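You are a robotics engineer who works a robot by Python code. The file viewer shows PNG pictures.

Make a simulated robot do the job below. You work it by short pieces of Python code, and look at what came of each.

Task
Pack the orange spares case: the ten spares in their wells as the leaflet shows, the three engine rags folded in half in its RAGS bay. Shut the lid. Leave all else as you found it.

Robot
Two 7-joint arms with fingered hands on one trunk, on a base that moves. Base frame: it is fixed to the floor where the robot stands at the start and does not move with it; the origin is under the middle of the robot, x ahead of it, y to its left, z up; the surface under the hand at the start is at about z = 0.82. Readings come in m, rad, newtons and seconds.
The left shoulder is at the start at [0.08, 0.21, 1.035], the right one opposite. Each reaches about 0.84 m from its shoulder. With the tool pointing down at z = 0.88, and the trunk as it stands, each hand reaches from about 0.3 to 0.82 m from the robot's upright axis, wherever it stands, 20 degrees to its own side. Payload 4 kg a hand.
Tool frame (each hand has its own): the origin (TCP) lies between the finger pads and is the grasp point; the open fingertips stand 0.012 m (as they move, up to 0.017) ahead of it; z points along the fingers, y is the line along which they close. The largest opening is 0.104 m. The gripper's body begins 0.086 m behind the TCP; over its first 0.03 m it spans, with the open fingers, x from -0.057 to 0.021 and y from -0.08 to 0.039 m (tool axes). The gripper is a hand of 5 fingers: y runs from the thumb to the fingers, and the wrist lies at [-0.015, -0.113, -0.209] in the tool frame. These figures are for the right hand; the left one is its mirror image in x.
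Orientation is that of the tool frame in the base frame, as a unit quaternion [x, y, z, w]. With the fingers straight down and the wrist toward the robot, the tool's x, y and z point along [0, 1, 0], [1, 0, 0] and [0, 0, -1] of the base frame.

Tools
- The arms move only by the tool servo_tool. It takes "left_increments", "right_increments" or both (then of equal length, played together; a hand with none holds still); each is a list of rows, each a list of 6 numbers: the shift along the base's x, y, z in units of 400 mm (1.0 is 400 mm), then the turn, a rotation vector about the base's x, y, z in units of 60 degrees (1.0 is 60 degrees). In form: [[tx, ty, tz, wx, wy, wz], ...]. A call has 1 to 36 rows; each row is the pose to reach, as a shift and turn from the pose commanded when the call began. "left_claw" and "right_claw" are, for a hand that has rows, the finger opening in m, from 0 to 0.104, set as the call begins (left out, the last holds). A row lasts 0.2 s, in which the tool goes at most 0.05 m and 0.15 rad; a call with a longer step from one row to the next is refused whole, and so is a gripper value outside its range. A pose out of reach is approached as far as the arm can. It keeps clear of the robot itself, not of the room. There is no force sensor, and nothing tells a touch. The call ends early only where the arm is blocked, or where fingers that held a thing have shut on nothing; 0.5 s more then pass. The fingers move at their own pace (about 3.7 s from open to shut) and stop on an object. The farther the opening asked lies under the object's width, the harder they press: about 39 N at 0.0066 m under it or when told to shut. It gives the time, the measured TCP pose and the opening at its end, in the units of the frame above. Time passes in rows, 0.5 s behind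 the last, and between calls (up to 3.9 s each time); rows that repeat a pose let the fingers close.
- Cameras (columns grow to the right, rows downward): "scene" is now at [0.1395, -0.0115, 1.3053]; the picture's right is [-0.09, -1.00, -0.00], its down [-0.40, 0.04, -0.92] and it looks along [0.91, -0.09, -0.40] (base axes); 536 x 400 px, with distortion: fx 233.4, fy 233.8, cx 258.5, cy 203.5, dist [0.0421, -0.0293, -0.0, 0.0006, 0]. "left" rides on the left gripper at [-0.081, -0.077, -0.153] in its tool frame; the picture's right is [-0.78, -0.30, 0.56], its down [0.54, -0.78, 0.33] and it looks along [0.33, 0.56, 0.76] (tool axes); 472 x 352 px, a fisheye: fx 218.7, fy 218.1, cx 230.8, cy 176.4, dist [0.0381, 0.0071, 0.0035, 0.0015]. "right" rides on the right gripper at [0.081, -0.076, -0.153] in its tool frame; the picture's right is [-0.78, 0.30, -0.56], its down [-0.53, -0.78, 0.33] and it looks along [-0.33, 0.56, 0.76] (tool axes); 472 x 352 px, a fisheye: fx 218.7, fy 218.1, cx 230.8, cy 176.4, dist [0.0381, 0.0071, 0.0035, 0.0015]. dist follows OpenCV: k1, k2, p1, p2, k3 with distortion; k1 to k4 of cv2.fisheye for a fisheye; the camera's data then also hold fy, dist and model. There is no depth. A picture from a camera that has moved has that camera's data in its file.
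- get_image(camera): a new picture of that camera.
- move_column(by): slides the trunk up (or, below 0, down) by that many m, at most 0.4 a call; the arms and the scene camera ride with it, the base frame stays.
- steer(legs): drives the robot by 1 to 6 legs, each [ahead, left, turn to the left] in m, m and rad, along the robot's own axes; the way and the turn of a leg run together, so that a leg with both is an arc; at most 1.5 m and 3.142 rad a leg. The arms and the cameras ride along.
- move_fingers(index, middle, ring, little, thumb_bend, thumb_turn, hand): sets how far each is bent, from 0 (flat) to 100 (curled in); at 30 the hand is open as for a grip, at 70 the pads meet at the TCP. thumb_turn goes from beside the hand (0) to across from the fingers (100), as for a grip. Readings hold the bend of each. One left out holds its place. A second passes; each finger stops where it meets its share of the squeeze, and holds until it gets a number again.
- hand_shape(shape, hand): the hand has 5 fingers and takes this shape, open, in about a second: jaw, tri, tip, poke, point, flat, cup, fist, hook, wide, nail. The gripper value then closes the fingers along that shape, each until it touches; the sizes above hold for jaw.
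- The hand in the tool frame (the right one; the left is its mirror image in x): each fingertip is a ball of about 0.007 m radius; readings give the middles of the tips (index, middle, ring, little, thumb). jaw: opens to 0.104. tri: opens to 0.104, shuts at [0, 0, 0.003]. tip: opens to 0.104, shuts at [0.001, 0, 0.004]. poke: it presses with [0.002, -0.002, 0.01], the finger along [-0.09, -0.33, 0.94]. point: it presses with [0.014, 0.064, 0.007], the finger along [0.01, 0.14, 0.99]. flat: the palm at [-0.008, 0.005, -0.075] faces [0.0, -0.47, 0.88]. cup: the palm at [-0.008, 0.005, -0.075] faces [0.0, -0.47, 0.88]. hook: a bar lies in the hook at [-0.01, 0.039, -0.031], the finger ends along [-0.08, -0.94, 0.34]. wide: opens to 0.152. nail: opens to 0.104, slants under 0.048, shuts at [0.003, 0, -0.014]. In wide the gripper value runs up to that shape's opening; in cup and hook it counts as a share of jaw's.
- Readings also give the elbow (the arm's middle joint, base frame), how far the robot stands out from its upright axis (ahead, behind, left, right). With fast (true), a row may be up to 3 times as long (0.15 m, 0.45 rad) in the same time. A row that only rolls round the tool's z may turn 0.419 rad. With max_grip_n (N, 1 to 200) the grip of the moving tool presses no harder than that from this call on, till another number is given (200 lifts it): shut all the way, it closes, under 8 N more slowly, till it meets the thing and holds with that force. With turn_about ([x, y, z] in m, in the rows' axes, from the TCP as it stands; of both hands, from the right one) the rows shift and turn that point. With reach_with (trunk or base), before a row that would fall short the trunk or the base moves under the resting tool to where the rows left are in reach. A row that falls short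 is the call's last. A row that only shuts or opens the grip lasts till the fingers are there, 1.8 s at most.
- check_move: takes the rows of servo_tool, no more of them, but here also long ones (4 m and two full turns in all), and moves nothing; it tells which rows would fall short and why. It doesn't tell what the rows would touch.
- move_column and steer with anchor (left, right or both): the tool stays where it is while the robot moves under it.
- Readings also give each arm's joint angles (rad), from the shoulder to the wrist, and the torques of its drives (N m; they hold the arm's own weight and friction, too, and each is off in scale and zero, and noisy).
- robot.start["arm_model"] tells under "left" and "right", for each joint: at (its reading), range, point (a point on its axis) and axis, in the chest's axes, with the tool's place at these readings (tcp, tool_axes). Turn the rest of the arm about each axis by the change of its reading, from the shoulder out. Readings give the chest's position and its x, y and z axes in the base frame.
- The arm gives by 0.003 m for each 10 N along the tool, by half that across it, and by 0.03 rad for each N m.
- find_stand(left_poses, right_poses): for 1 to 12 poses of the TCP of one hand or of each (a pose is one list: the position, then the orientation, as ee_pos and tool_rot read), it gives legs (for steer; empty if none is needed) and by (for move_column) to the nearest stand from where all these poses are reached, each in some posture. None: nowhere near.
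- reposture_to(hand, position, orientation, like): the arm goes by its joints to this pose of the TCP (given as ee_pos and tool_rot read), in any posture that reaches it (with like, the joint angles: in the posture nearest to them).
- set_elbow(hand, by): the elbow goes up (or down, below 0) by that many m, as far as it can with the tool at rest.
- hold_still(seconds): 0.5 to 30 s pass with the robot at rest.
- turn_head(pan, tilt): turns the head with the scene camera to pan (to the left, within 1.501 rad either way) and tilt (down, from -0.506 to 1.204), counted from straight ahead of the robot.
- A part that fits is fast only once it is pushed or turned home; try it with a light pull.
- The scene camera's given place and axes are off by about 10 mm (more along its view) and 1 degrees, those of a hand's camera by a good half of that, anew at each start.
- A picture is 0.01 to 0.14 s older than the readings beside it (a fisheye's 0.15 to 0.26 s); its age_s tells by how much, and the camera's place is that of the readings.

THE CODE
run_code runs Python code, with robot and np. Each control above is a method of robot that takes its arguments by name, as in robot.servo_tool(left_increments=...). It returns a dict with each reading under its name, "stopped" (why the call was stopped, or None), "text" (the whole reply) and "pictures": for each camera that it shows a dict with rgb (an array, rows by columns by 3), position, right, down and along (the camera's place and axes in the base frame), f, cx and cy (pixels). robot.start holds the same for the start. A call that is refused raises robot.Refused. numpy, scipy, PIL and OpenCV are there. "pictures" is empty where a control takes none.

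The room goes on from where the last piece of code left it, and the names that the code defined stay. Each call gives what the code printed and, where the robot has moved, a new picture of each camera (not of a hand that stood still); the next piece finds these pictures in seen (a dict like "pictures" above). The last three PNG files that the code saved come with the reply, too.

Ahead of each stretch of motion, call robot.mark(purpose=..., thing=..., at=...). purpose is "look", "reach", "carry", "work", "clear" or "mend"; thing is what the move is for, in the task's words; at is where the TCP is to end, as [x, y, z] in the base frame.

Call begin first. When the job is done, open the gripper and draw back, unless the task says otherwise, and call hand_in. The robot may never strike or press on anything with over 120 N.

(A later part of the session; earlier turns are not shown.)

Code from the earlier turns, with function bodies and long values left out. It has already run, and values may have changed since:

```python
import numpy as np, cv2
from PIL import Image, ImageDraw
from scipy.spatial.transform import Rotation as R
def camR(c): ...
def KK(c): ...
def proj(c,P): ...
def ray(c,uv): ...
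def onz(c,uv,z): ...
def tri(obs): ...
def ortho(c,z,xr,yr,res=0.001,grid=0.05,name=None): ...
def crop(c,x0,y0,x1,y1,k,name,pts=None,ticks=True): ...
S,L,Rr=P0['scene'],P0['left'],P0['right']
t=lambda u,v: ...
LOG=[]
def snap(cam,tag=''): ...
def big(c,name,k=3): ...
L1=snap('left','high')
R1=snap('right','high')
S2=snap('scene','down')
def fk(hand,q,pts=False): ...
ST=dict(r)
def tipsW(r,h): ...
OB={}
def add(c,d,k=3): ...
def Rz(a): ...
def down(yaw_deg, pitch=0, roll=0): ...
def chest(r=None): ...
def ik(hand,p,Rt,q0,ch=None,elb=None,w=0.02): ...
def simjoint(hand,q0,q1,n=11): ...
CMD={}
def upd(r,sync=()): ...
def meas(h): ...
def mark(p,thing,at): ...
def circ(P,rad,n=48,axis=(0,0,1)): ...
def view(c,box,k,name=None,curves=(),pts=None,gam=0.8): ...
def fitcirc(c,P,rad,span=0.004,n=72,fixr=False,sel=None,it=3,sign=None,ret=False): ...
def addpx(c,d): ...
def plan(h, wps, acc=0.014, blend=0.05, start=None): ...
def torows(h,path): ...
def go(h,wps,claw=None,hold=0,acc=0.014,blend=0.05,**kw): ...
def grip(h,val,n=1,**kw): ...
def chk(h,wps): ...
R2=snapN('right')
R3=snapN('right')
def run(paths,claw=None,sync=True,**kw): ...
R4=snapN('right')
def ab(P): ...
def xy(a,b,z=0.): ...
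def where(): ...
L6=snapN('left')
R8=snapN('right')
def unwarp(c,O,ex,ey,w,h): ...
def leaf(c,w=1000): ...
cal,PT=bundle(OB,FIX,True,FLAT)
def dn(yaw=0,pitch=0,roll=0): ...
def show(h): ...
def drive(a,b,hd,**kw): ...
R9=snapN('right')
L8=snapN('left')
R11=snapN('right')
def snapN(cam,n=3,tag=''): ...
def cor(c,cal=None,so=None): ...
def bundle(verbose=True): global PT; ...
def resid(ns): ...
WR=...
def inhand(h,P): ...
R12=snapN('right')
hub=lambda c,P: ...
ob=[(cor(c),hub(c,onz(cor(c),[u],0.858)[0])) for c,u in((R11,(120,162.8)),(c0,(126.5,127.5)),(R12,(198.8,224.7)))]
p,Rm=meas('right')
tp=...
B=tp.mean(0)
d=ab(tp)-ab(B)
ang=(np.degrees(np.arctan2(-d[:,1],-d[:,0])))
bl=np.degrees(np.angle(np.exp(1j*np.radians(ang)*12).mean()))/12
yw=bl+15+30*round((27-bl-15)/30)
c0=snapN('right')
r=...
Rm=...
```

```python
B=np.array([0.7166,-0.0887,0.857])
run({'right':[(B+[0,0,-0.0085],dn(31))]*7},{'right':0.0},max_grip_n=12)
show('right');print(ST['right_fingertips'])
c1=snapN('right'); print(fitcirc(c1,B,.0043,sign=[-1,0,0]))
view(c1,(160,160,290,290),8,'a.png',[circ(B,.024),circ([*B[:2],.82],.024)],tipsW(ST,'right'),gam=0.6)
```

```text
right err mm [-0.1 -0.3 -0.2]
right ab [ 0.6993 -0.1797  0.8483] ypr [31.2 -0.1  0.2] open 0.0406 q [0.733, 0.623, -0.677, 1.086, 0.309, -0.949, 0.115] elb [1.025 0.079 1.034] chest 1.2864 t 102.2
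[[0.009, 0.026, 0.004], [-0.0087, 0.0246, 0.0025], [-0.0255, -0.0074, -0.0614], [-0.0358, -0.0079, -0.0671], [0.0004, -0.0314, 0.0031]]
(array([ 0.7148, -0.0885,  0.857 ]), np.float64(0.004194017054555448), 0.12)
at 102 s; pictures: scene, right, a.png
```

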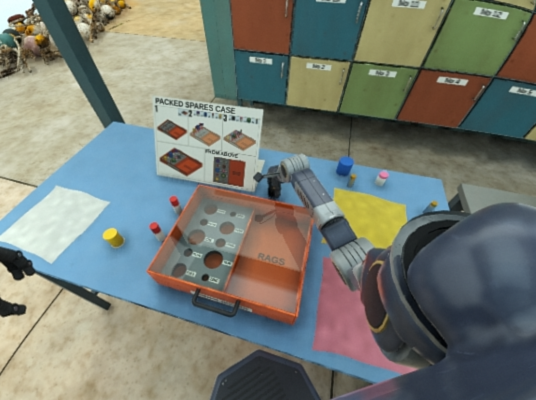

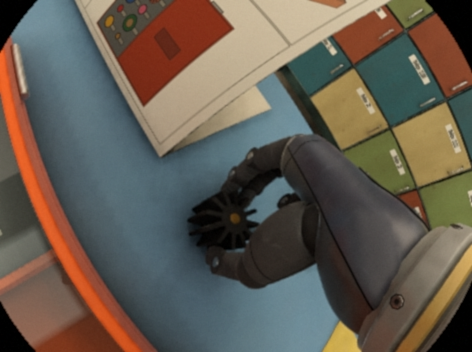

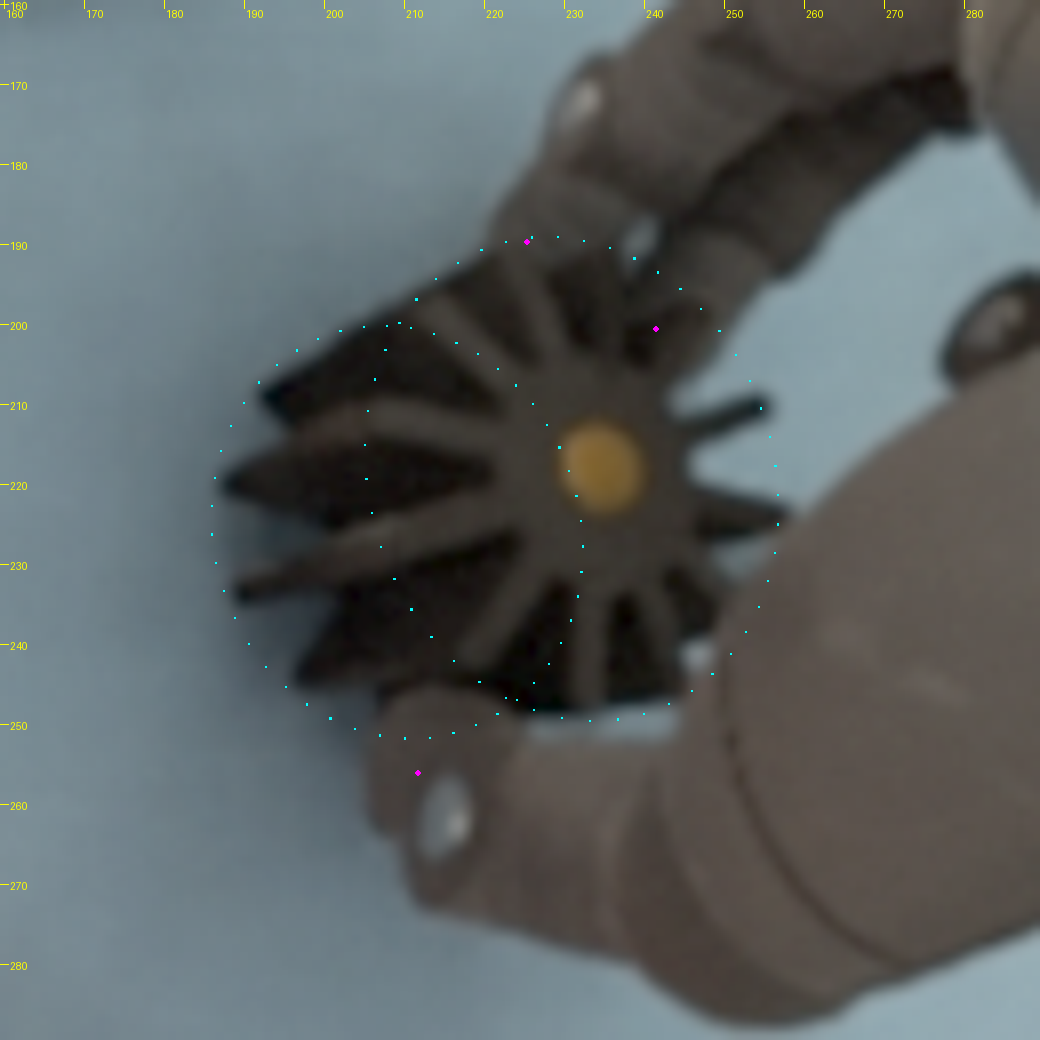

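```python
BS=(0.82,0.372)
mark('carry','pump impeller, out of the way of the lid',xy(*BS,0.849))
go('right',[(B+[0,0,0.06],None,0.025),(xy(0.73,0.10,0.94),dn(-5)),(xy(*BS,0.92),dn(-38)),(xy(*BS,0.86),None,0.02),(xy(*BS,0.8485),None,0.005)],blend=0.04)
show('right')
mark('clear','pump impeller',xy(*BS,0.93))
grip('right',0.066)
cb=snapN('right')
U=PT['purple']
mark('reach','purple-lidded pot',U+[0,0,-0.006])
go('right',[(xy(*BS,0.93),None,0.025),(xy(0.68,0.1,0.97),dn(0)),([U[0],U[1],0.915],dn(17))],claw=0.066,blend=0.04,hold=1)
show('right')
R13=snapN('right')
view(R13,(150,150,280,290),8,'a.png',[circ(U,.024),circ([*U[:2],.82],.022)],tipsW(ST,'right'),gam=0.7)
print(U,fitcirc(R13,U,.024))
big(cb,'b.png',2)
```

```text
right err mm [-0.1  0.3  0.6]
right ab [0.8199 0.3723 0.8491] ypr [-38.    0.   -0.2] open 0.0403 q [1.564, 0.29, -0.065, 1.435, 0.052, -1.08, -0.059] elb [1.141 0.122 0.993] chest 1.2859 t 107.3
right err mm [0.  0.  0.5]
right err mm [ 0.3 -0.3 -1.2]
right ab [ 0.5867 -0.1076  0.9138] ypr [16.7 -0.1 -0.1] open 0.0662 q [0.682, 0.894, -0.405, 0.796, 0.244, -1.0, 0.113] elb [0.967 0.06  1.084] chest 1.2862 t 113.1
[ 0.5953 -0.0315  0.8649] (array([ 0.5956, -0.0316,  0.8649]), np.float64(0.024770252371287164), 0.74)
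at 113 s; pictures: scene, right, a.png, b.png
```

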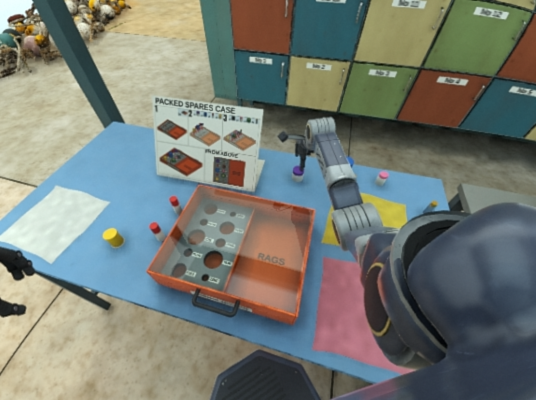

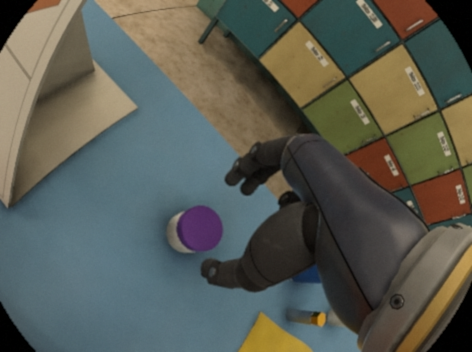

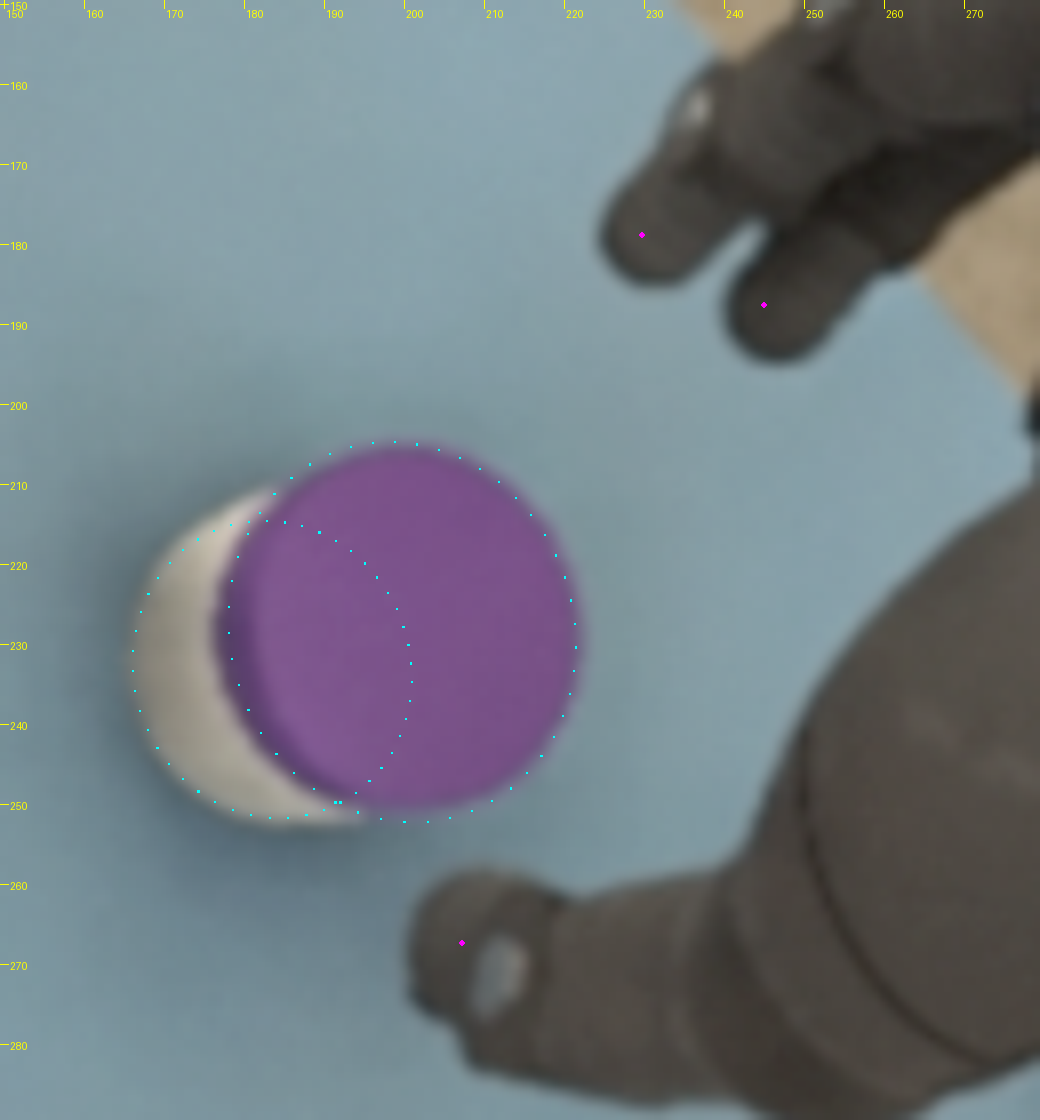

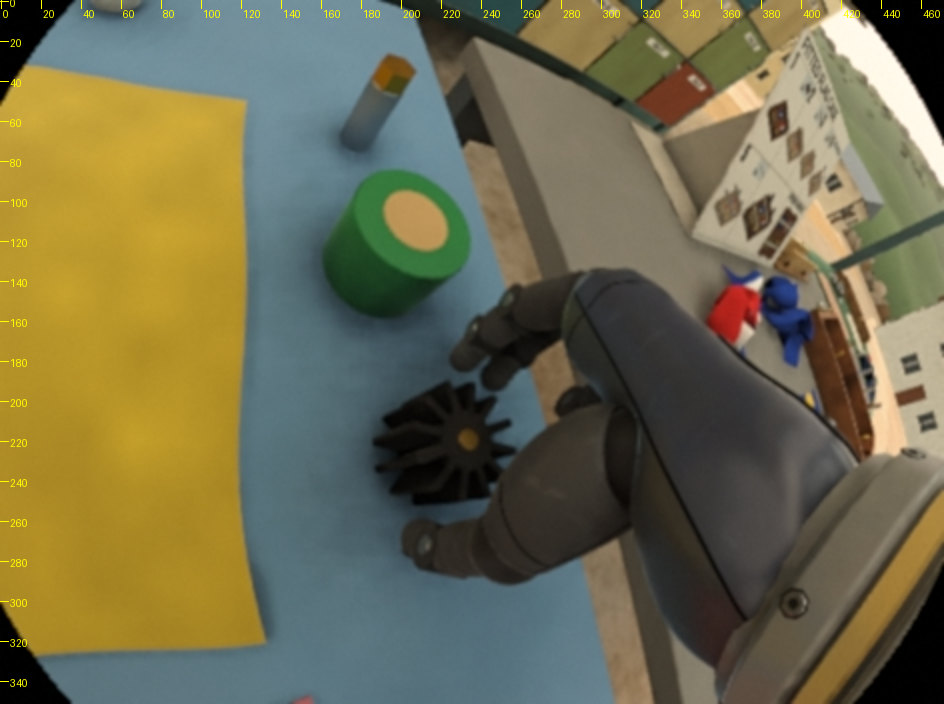

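```python
def facing(c,P,half=70,opp=False):
    d=cor(c)['position']-P; a0=np.degrees(np.arctan2(d[1],d[0]))+(180 if opp else 0)
    return lambda th:np.abs((th-a0+180)%360-180)<half
ZT=0.8195
Pt=fitcirc(R13,U,.023,sel=facing(R13,U,100,True),n=120); Pb=fitcirc(R13,[*U[:2],ZT],.0222,sel=facing(R13,U,75),n=120); print(Pt,Pb)
U=Pt[0]
go('right',[(U+[0,0,0.02],None,0.02),(U+[0,0,-0.004],None,0.01)],claw=0.06,blend=0.015)
c0=snapN('right')
grip('right',0.0,n=2,max_grip_n=12)
show('right');print(ST['right_fingertips'])
c1=snapN('right')
for c in(c0,c1): print(fitcirc(c,U,.0228,sel=facing(c,U,130,True),n=120),fitcirc(c,[*U[:2],ZT],.0222,sel=facing(c,U,75),n=120))
Image.fromarray(np.hstack([np.array(view(c,(170,170,280,280),6,None,[circ(U,.0228),circ([*U[:2],ZT],.0222)],tipsW(c['st'],'right'),gam=0.6)) for c in (c0,c1)])).save('a.png')
```

```text
(array([ 0.5934, -0.0309,  0.8649]), np.float64(0.02312699280953736), 0.09) (array([ 0.5935, -0.0311,  0.8195]), np.float64(0.023571630578476648), 0.12)
right err mm [-0.1  0.2  0.7]
right err mm [0.  0.3 0.1]
right ab [ 0.5846 -0.1059  0.8617] ypr [16.7 -0.   0. ] open 0.0368 q [0.658, 0.876, -0.396, 0.641, 0.246, -0.834, 0.094] elb [0.97  0.055 1.08 ] chest 1.2862 t 116.5
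[[0.0089, 0.025, 0.0044], [-0.0085, 0.0215, 0.0039], [-0.0254, -0.0066, -0.0625], [-0.036, -0.0081, -0.0681], [0.0005, -0.0304, 0.0037]]
(array([ 0.5928, -0.0293,  0.8649]), np.float64(0.023600039808061885), 0.21) (array([ 0.5936, -0.0299,  0.8195]), np.float64(0.023586642593673483), 0.08)
(array([ 0.5927, -0.0304,  0.8649]), np.float64(0.023472143403900195), 0.17) (array([ 0.5942, -0.0308,  0.8195]), np.float64(0.02317787520442783), 0.12)
at 117 s; pictures: scene, right, a.png
```

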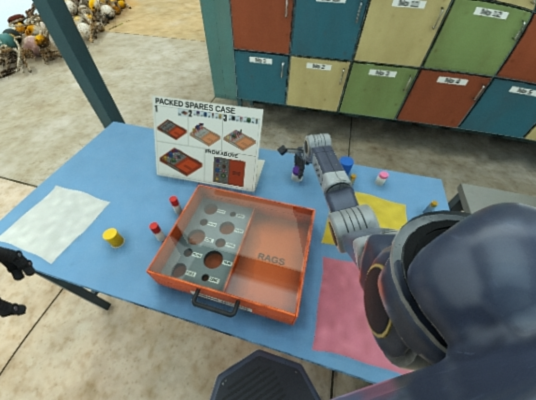

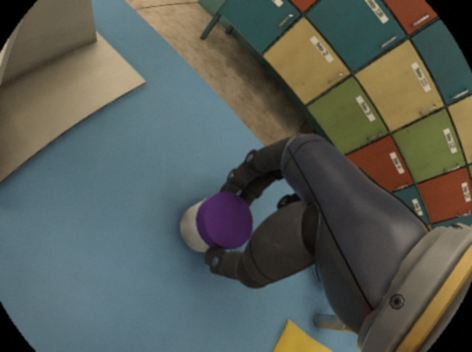

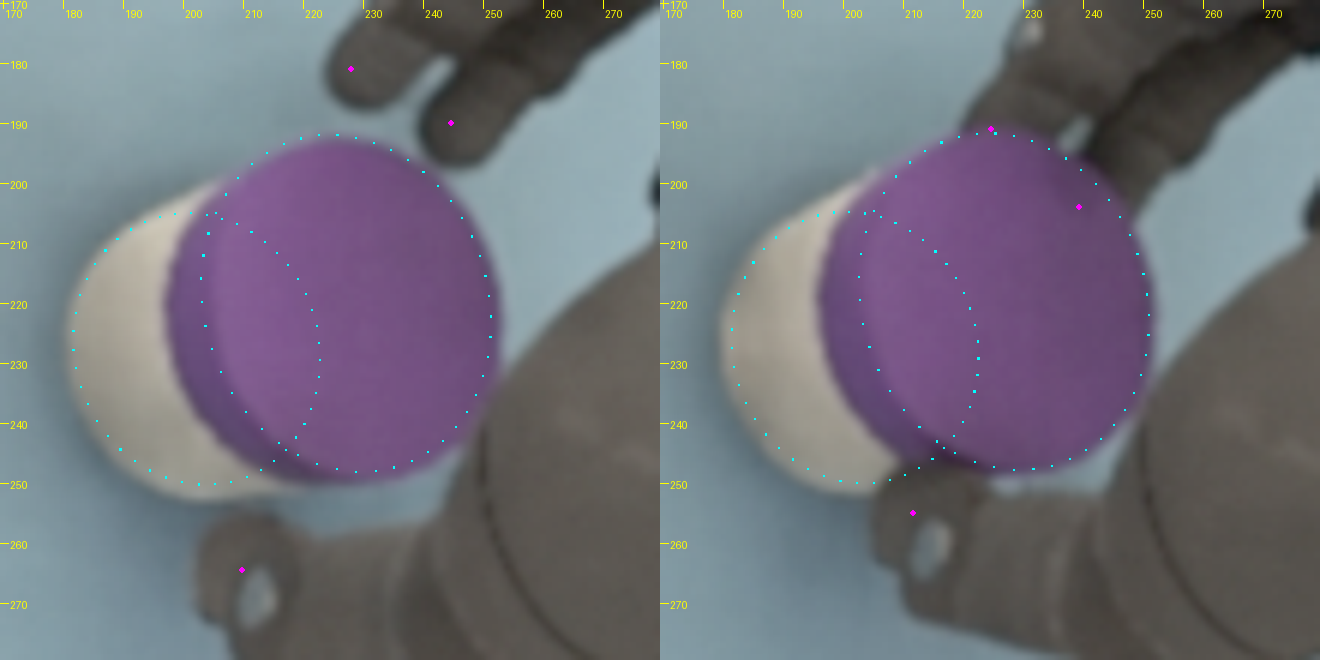

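```python
CP=c1
mark('carry','purple-lidded pot, clear of the lid',xy(0.85,0.16,0.98))
go('right',[(U+[0,0,0.07],None,0.025),(xy(0.85,0.16,0.98),dn(20))],blend=0.04)
show('right')
for ob in ([(L6,(1216,603)),(R8,(99,615)),(R9,(132,572)),(L8,(1278,614))],[(L6,(1330,470)),(R8,(240,754)),(R9,(140,782))],[(L6,(1178,570)),(R8,(137,570)),(R9,(190,569)),(L8,(1280,550))]):
    P,e=tri([(cor(c),t(*u)) for c,u in ob]); print(ab(P),e)
HB=np.array([xy(1.174,b,0.897) for b in np.linspace(-0.28,-0.167,30)])
Image.fromarray(np.hstack([np.array(view(L6,(370,110,472,230),6,None,[HB])),np.array(view(R8,(10,160,112,280),6,None,[HB]))])).save('a.png')
for ob in ([(L1,t(997,466)),(R1,t(342,315)),(L,t(941,333)),(S,t(716,733)),(R2,t(633,263))],[(L1,t(1153,331)),(R1,t(540,419)),(L,t(1147,157)),(S2,t(975,218))]):
    P,e=tri([(cor(c),u) for c,u in ob]); print('hinge',ab(P),e)
```

```text
right err mm [-0.5  0.2 -0.1]
right ab [0.8495 0.1603 0.9799] ypr [20.4  0.1 -0.2] open 0.0362 q [1.475, 0.236, -0.175, 2.002, 0.525, -1.744, -0.644] elb [1.15  0.11  0.989] chest 1.2854 t 120.0
[[ 1.1678 -0.2762  0.8902]] [array([1.1, 0.9]), array([-0.4,  0.1]), array([0.7, 0.5]), array([-0.2, -1.2])]
[[ 1.1678 -0.1701  0.8928]] [array([ 0.7, -0.1]), array([0.1, 0.8]), array([ 1. , -1.2])]
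[[ 1.1359 -0.2779  0.8927]] [array([-0.5, -0.7]), array([ 0.1, -0. ]), array([ 0.1, -0.6]), array([0.2, 1.2])]
hinge [[ 0.8002 -0.1041  0.8633]] [array([ 0. , -0.1]), array([-0.5, -0.1]), array([-0.5, -0.5]), array([-0. , -0.2]), array([-0.1,  1.7])]
hinge [[ 0.7969 -0.3439  0.8675]] [array([ 0. , -0.5]), array([-0.3,  0.8]), array([-0.3, -0.8]), array([-0.6,  0.2])]
at 120 s; pictures: scene, right, a.png
```

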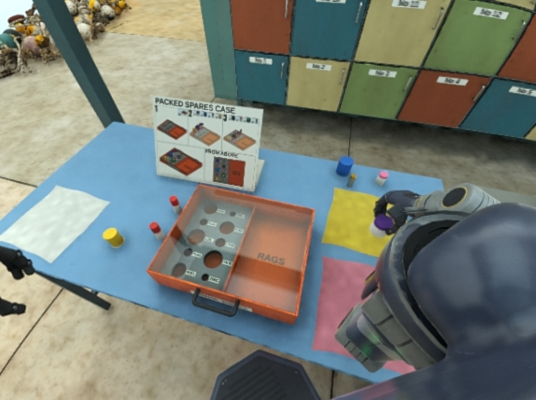

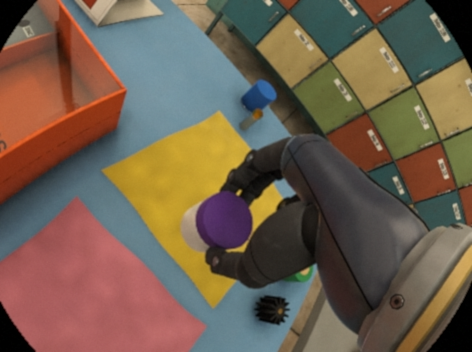

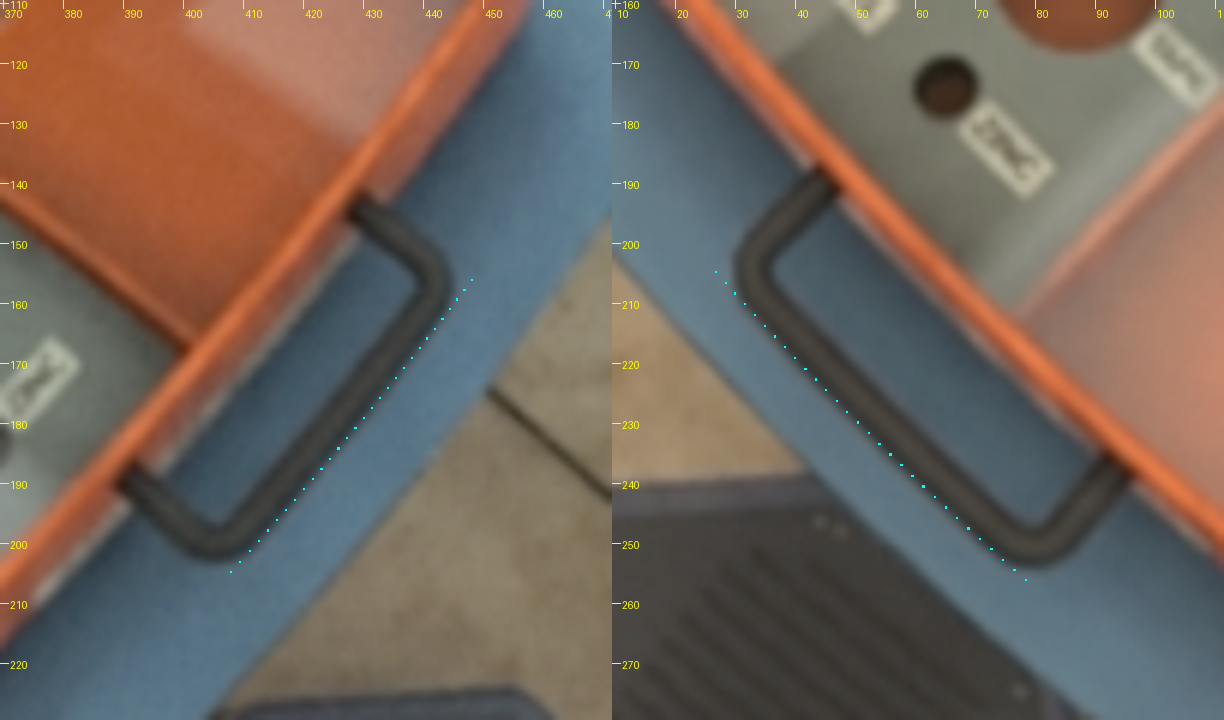

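```python
def toolcam(c):
    h=c['cam']; sx=-1 if h=='left' else 1
    d=dict(c); d['position']=np.array([sx*.0813,-.0765,-.1533]); M=np.array([[-0.7755,sx*0.2967,-sx*0.5572],[-sx*0.5355,-0.7765,0.332],[-sx*0.334,0.5555,0.7615]])
    u,_,vt=np.linalg.svd(M); d['right'],d['down'],d['along']=u@vt; return cor(d,so=False)
ims=[]
for c in (R4,R3,c0):
    tc=toolcam(c); Yg,Zg=np.meshgrid(np.arange(-0.08,0.08,0.0004),np.arange(-0.11,0.03,0.0004))
    uv=proj(tc,np.c_[np.full(Yg.size,0.008),Yg.ravel(),Zg.ravel()]).astype('float32')
    im=Image.fromarray(cv2.remap((255*(c['rgb']/255.)**.55).astype('uint8'),uv[:,0].reshape(Yg.shape),uv[:,1].reshape(Yg.shape),cv2.INTER_CUBIC)); dr=ImageDraw.Draw(im,'RGBA')
    for y in np.arange(-0.08,0.08,0.02): dr.line([((y+.08)/.0004,0),((y+.08)/.0004,400)],fill=(255,255,0,90)); dr.text(((y+.08)/.0004,0),f'{y:.2f}')
    for z in np.arange(-0.1,0.03,0.02): dr.line([(0,(z+.11)/.0004),(400,(z+.11)/.0004)],fill=(255,255,0,90)); dr.text((0,(z+.11)/.0004),f'{z:.2f}')
    ims.append(np.array(im))
Image.fromarray(np.hstack(ims)).resize((1600,467)).save('a.png')
HA,HZ=0.799,0.864
def lidpt(ang,ra=0.3685,rz=0.029,b=-0.223):
    t_=np.radians(ang); return xy(HA+ra*np.cos(t_)-rz*np.sin(t_),b,HZ+ra*np.sin(t_)+rz*np.cos(t_))
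q=ST['left_joint angles']
for ang,pt in((0,20),(20,22),(40,28),(60,35),(80,42),(100,48),(110,50)):
    q,e,P=ik('left',lidpt(ang),dn(0,pt),q); cp,cM=chest(); print(ang,ab(lidpt(ang))[0],q.round(2),round(e,4),'elb',ab(P[3])[0].round(2),'wrist(chest)',(cM.T@(P[5]-cp)).round(2))
```

```text
0 [ 1.1675 -0.223   0.893 ] [ 1.24  0.74 -2.54  2.06 -0.41 -0.69  1.02] 0.0 elb [ 1.59 -0.41  1.07] wrist(chest) [ 0.19  0.12 -0.23]
20 [ 1.1354 -0.223   1.0173] [ 0.88  0.79 -2.03  2.31  0.   -1.05  0.83] 0.0 elb [ 1.52 -0.44  1.08] wrist(chest) [ 0.21  0.1  -0.12]
40 [ 1.0626 -0.223   1.1231] [ 0.41  1.06 -1.47  2.23  0.32 -1.22  0.93] 0.0 elb [ 1.41 -0.47  1.14] wrist(chest) [ 0.25  0.06 -0.03]
60 [ 0.9581 -0.223   1.1976] [ 0.15  1.26 -1.26  1.9   0.41 -1.1   0.92] 0.0 elb [ 1.33 -0.46  1.19] wrist(chest) [ 0.31 -0.    0.02]
80 [ 0.8344 -0.223   1.2319] [-0.09  1.35 -1.21  1.42  0.34 -0.81  0.9 ] 0.0 elb [ 1.27 -0.42  1.21] wrist(chest) [ 0.39 -0.08  0.03]
100 [ 0.7065 -0.223   1.2219] [-0.43  1.41 -1.18  0.71  0.22 -0.37  0.94] 0.0 elb [ 1.22 -0.34  1.23] wrist(chest) [ 0.48 -0.17 -0.01]
110 [ 0.6457 -0.223   1.2004] [-0.74  1.49 -0.79  0.05  0.04  0.    0.75] 0.01 elb [ 1.19 -0.25  1.25] wrist(chest) [ 0.51 -0.2  -0.04]
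at 120 s; pictures: a.png
```

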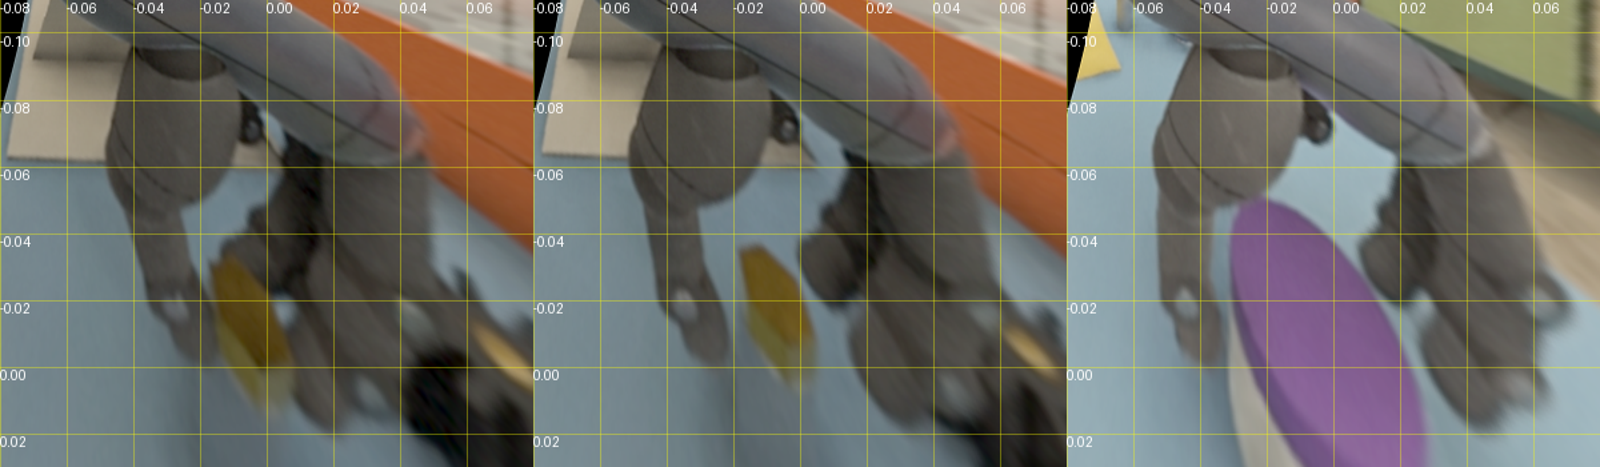

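```python
def lidpose(ang,pt,off=(0,0,-0.019),yaw=0):
    Rm=dn(yaw,pt); return lidpt(ang)-Rm.apply(off),Rm
p0,R0=lidpose(0,12,(0,0.002,-0.016))
hov=p0-R0.apply([0,0,0.045])
w=[(xy(1.20,-0.30,1.03),dn(12,8)),(hov,R0,0.03)]
arc=[lidpose(a_,12+38*a_/100) for a_ in range(10,101,10)]
chk('left',w+[(p0,R0)]+arc)
```

```text
every row is in reach
left fingertips at the last pose, as now bent (base frame): [[0.691, -0.127, 1.232], [0.693, -0.145, 1.232], [0.765, -0.152, 1.24], [0.772, -0.162, 1.243], [0.734, -0.131, 1.183]]
at 120 s; pictures: scene
```

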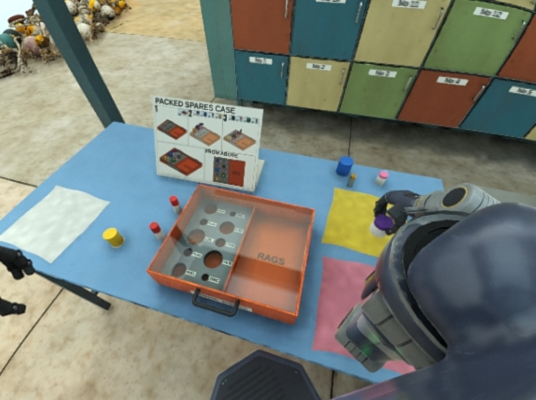

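```python
mark('reach','lid handle',p0)
go('left',w,claw=0.022,hold=1)
show('left');print(ST['left_fingertips'])
L9=snapN('left')
HB=np.array([lidpt(0,b=b) for b in np.linspace(-0.278,-0.168,30)])
WE=np.array([xy(1.132,b,0.9095) for b in np.linspace(-0.427,-0.02,100)])
view(L9,(130,100,380,350),5,'a.png',[HB,WE],tipsW(ST,'left'))
Image.fromarray(unwarp(L9,xy(1.196,-0.45,0.83),xy(0,0.4),np.array([0,0,-0.06]),1400,210)).save('b.png')
```

```text
left err mm [ 0.8 -0.2 -0.1]
left ab [ 1.1762 -0.2233  0.9209] ypr [-0.2 11.9  0.1] open 0.0218 q [1.199, 0.702, -2.381, 2.19, -0.059, -0.93, 0.717] elb [ 1.58  -0.404  1.066] chest 1.2855 t 123.4
[[-0.0079, 0.0178, 0.0038], [0.0091, 0.0184, 0.0039], [0.025, -0.0071, -0.0552], [0.036, -0.0078, -0.0621], [-0.0003, -0.0188, 0.0033]]
at 123 s; pictures: scene, left, a.png, b.png
```

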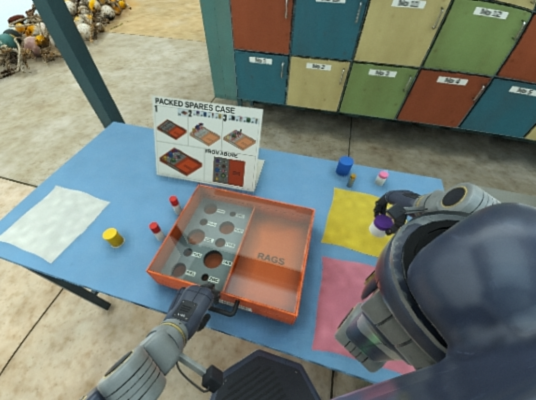

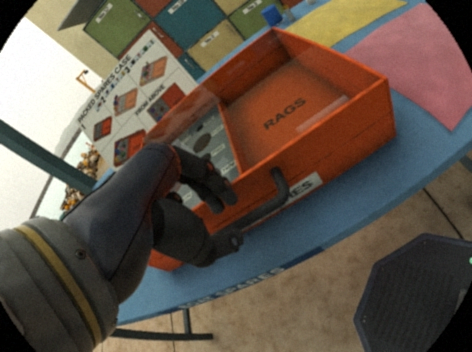

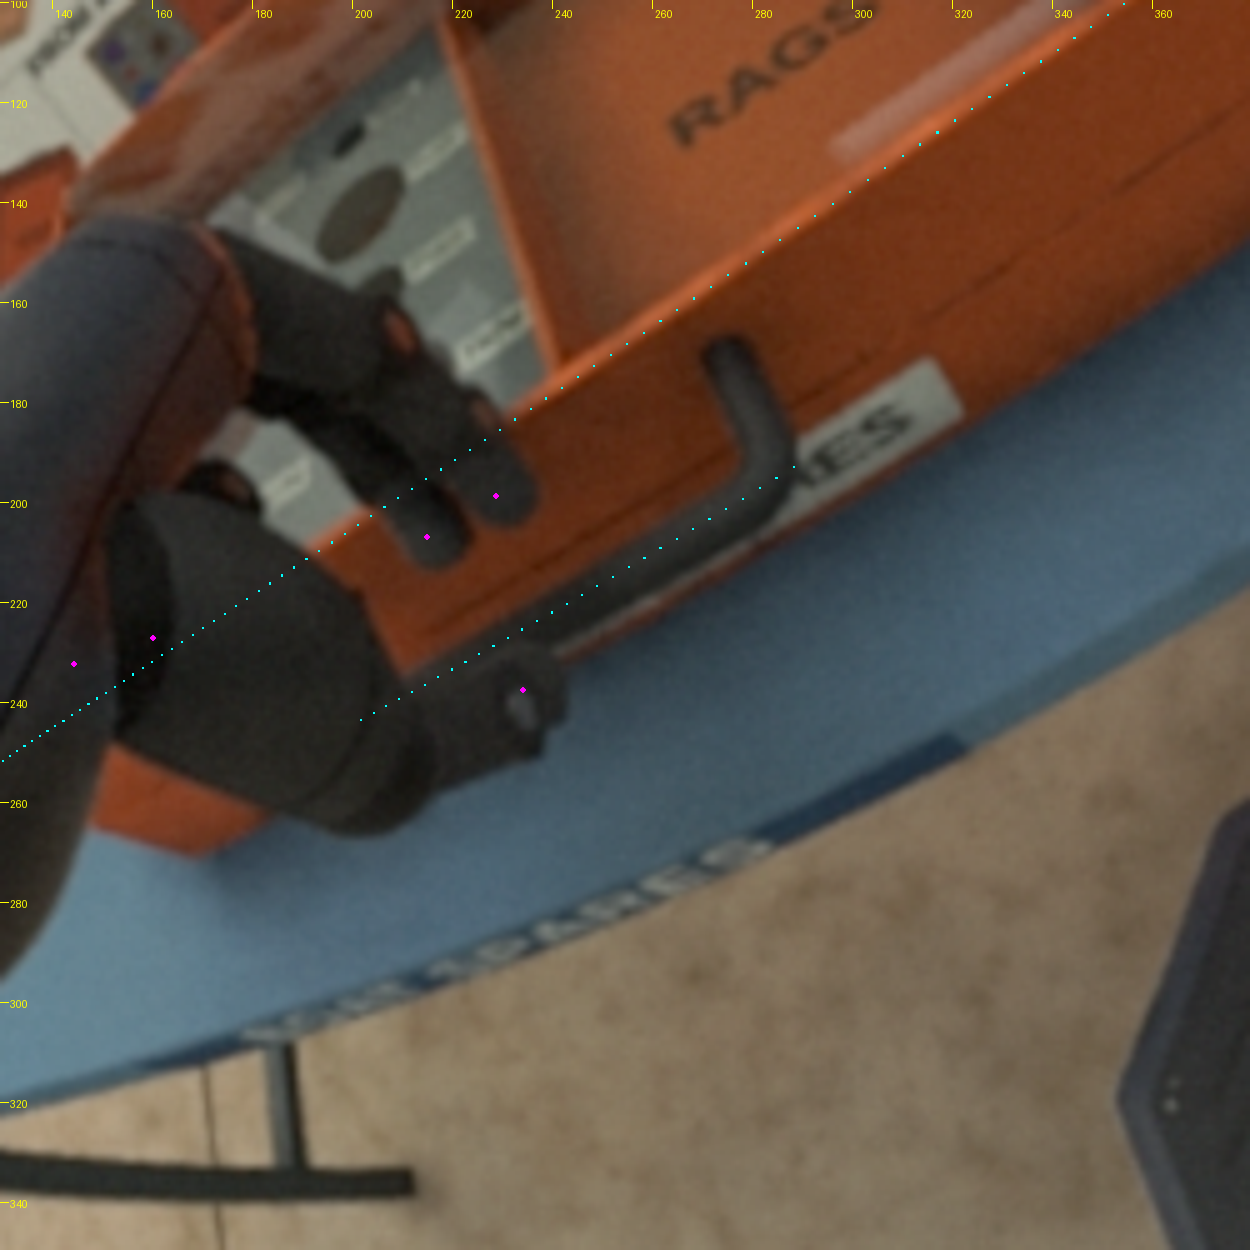

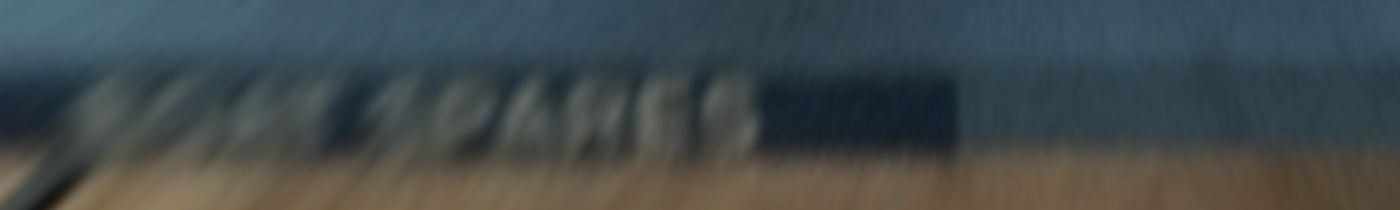

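```python
go('left',[(p0,R0,0.012)])
ca=snapN('left')
grip('left',0.0,n=2,max_grip_n=20,sync=False)
show('left');print(ST['left_fingertips'],ST['left_bend'],CMD['left'][0]-meas('left')[0])
cb_=snapN('left')
Image.fromarray(np.hstack([np.array(view(c,(150,130,290,280),5,None,[HB,WE],tipsW(c['st'],'left'),gam=0.55)) for c in (ca,cb_)])).save('a.png')
```

```text
left off by [0.0051 0.0023 0.0078] 0.037443052696577
left err mm [5.1 2.3 7.8]
left off by [-0.005  -0.0024 -0.0077] 0.028762611590819713
left ab [ 1.1663 -0.2231  0.877 ] ypr [ 0.4 12.4 -0.1] open 0.0 q [1.223, 0.66, -2.447, 2.039, -0.159, -0.801, 0.777] elb [ 1.58  -0.394  1.058] chest 1.2854 t 126.4
[[-0.0095, 0.0026, 0.0031], [0.0098, -0.0043, 0.0005], [0.0251, -0.0071, -0.0593], [0.0362, -0.0078, -0.0653], [-0.0009, -0.004, 0.0008]] [71.0, 73.0, 97.0, 99.0, 72.0, 100.0] [0.005  0.0024 0.0077]
at 126 s; pictures: scene, left, a.png
```

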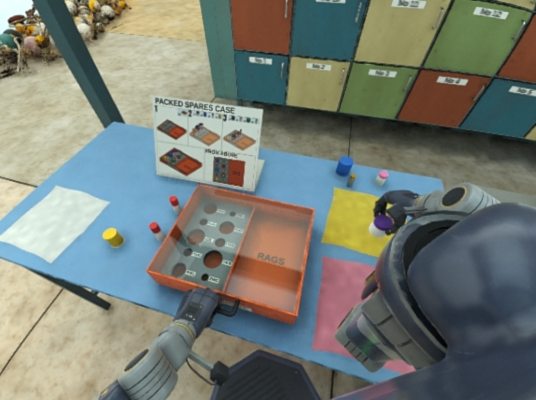

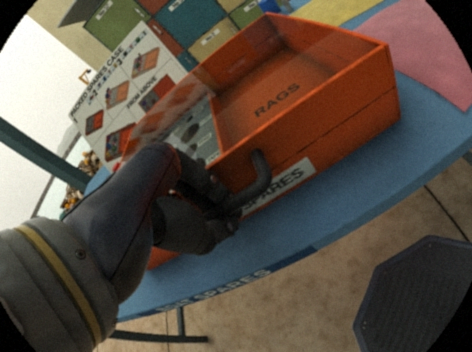

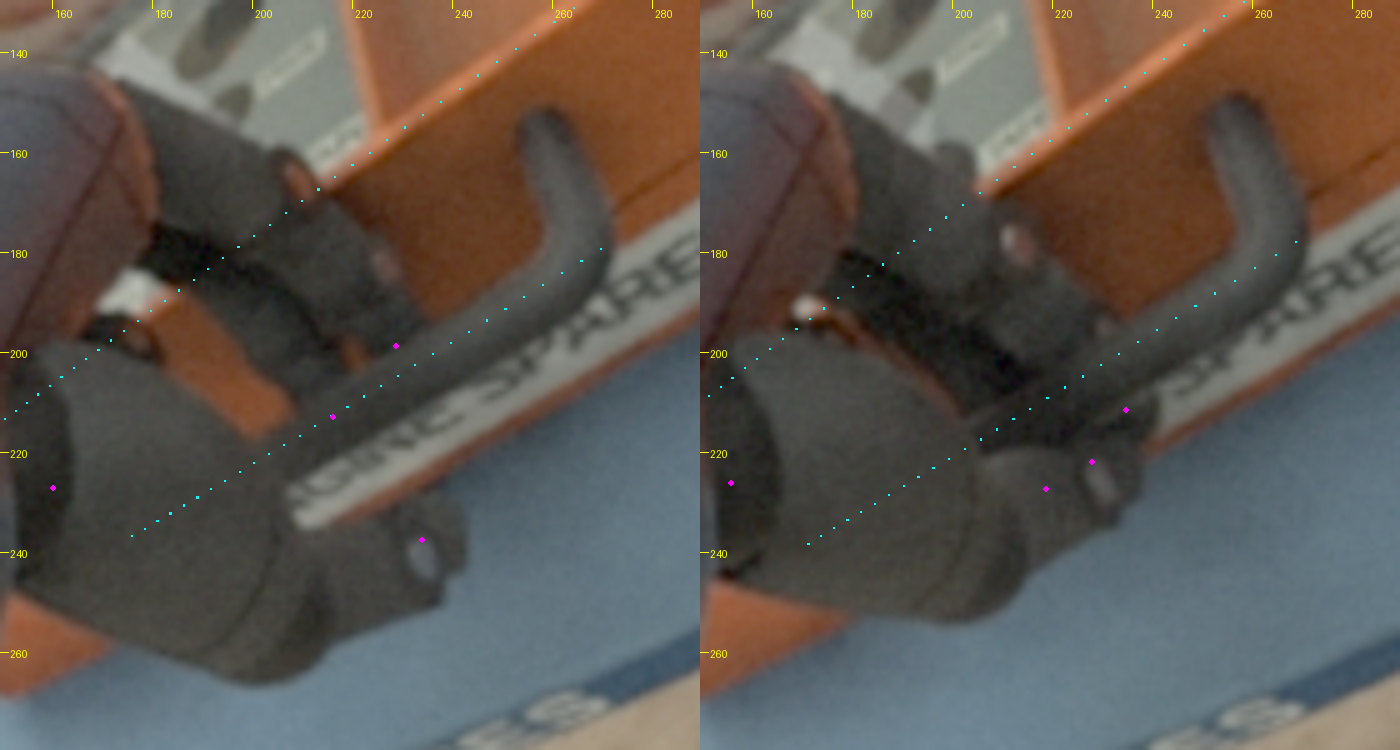

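```python
CMD['left']=meas('left')
def arcpath(angs,off=(0,0,-0.017)): return [lidpose(a_,12+38*a_/100,off) for a_ in angs]
mark('work','lid',lidpose(98,49)[0])
run({'left':arcpath([0.5,1.5,3,5.5,8.5,12,15,17,18])},sync=False)
show('left');print(ST['left_fingertips'],CMD['left'][0]-meas('left')[0],ST['left_joint torques'])
c=snapN('left'); HB=np.array([lidpt(18,b=b) for b in np.linspace(-0.278,-0.168,30)]); WE=np.array([lidpt(18,0.333,0.0455,b=b) for b in np.linspace(-0.427,-0.02,100)])
view(c,(0,0,472,352),3,'a.png',[HB,WE]+[circ(PT[n],WR[n]) for n in WR],tipsW(ST,'left'),gam=0.7)
```

```text
left ab [ 1.1374 -0.2229  0.9893] ypr [-0.4 18.4  0.2] open 0.0 q [1.026, 0.613, -2.086, 2.26, 0.038, -1.047, 0.602] elb [ 1.545 -0.393  1.046] chest 1.2855 t 128.7
[[-0.008, 0.0027, 0.0036], [0.0104, -0.0056, 0.0003], [0.0248, -0.005, -0.0654], [0.0367, -0.0056, -0.0706], [-0.0009, -0.004, 0.0008]] [-0.0024 -0.0004  0.0001] [-1.04, 2.62, 4.16, 4.16, -0.89, 1.95, -0.22]
at 129 s; pictures: scene, left, a.png
```

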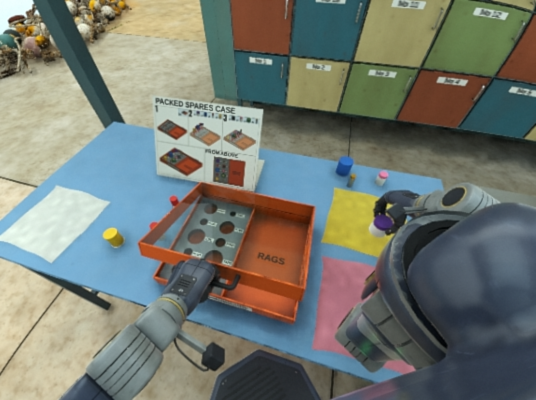

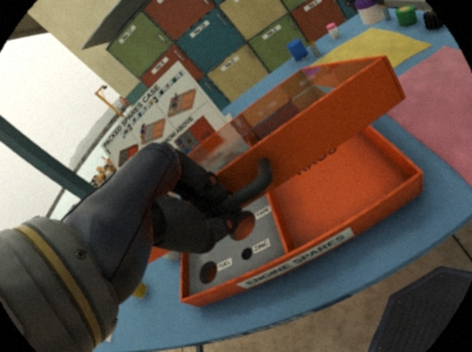

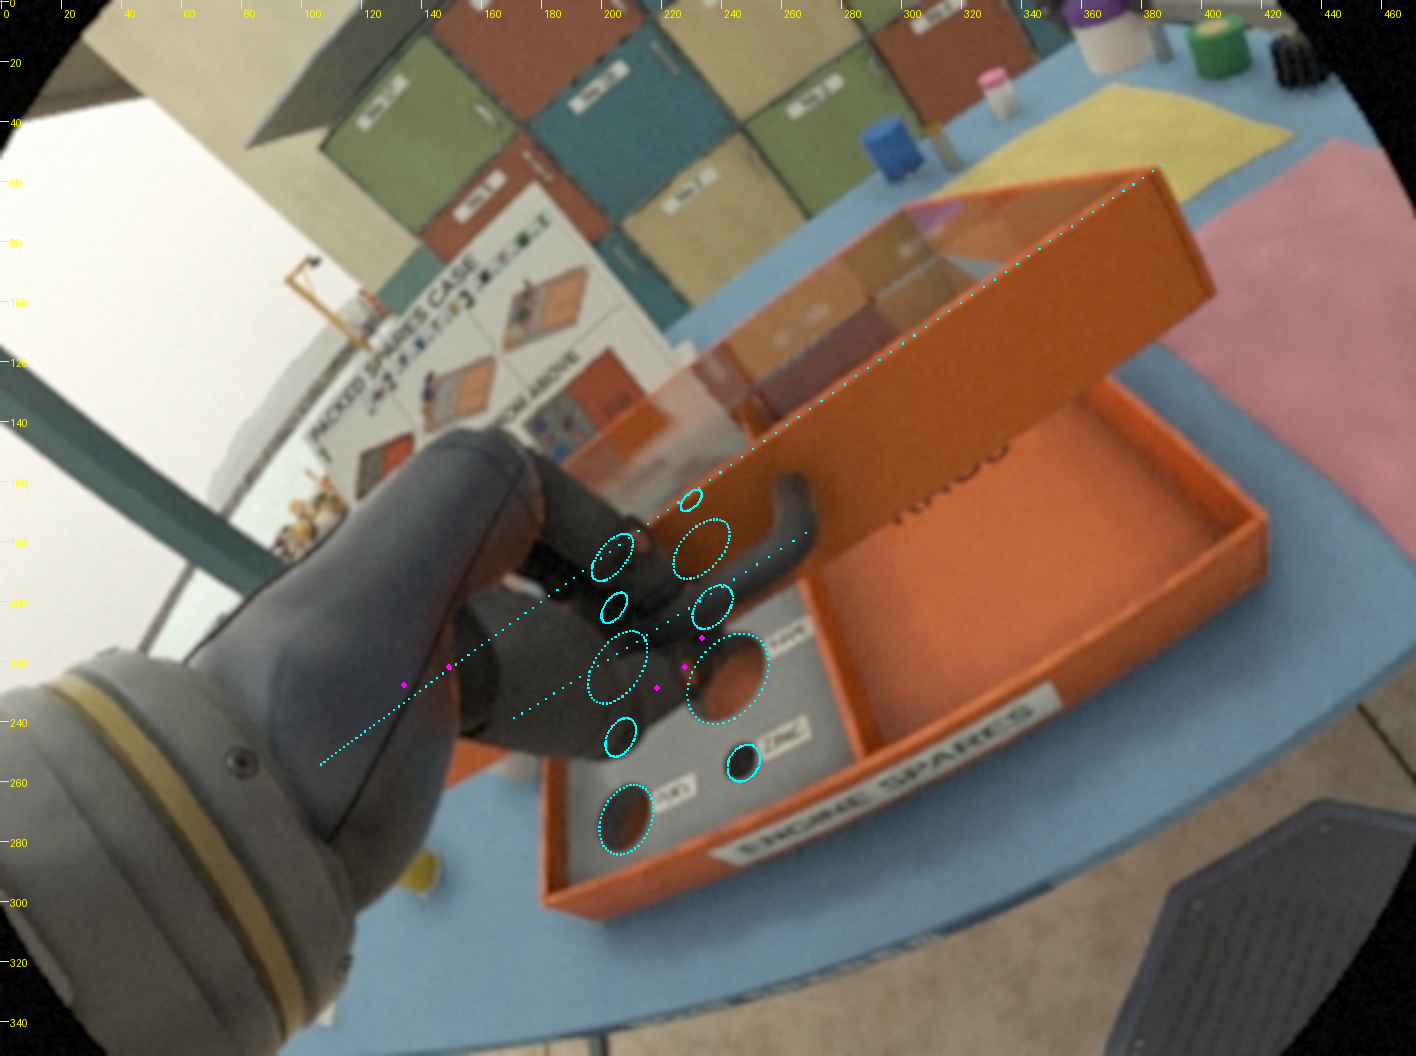

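```python
def lidpose(ang,pt,off=(0,0,-0.017),yaw=0):
    Rm=dn(yaw,pt); return lidpt(ang,0.3705)-Rm.apply(off),Rm
run({'left':arcpath([20,23.5,28,33,38,43,48,53,58,63,68,73,78,82.5,86.5,89.5,91.5,92.5,93])},sync=False)
show('left');print(ST['left_fingertips'],CMD['left'][0]-meas('left')[0],ST['left_joint torques'])
def lidview(ang,name='a.png'):
    c=snapN('left'); s=snapN('scene')
    cv=[np.array([lidpt(ang,b=b) for b in np.linspace(-0.278,-0.168,30)]),np.array([lidpt(ang,0.333,0.0455,b=b) for b in np.linspace(-0.427,-0.02,100)]),np.array([lidpt(ang,0.333,0.,b=b) for b in np.linspace(-0.427,-0.02,100)])]+[circ(PT[n],WR[n]) for n in WR]
    view(c,(0,0,472,352),3,name,cv,tipsW(ST,'left'),gam=0.7); view(s,(100,0,400,330),4,'b.png',cv,gam=0.8); return c,s
c,s_=lidview(93)
```

```text
left off by [-0.0021 -0.0005 -0.0022] 0.009775125859349938
left ab [ 0.736  -0.2233  1.2188] ypr [-0.4 46.9  0.4] open 0.0 q [-0.389, 1.248, -0.899, 0.953, 0.178, -0.522, 0.672] elb [ 1.232 -0.345  1.18 ] chest 1.2865 t 132.7
[[-0.0091, 0.0041, 0.0036], [0.0096, -0.0081, -0.0011], [0.0248, -0.005, -0.0654], [0.0367, -0.0056, -0.0706], [-0.0012, 0.0003, 0.0006]] [0.0021 0.0005 0.0022] [-1.32, 22.05, 6.26, 5.96, -0.75, 2.85, 0.0]
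at 133 s; pictures: scene, left, a.png, b.png
```

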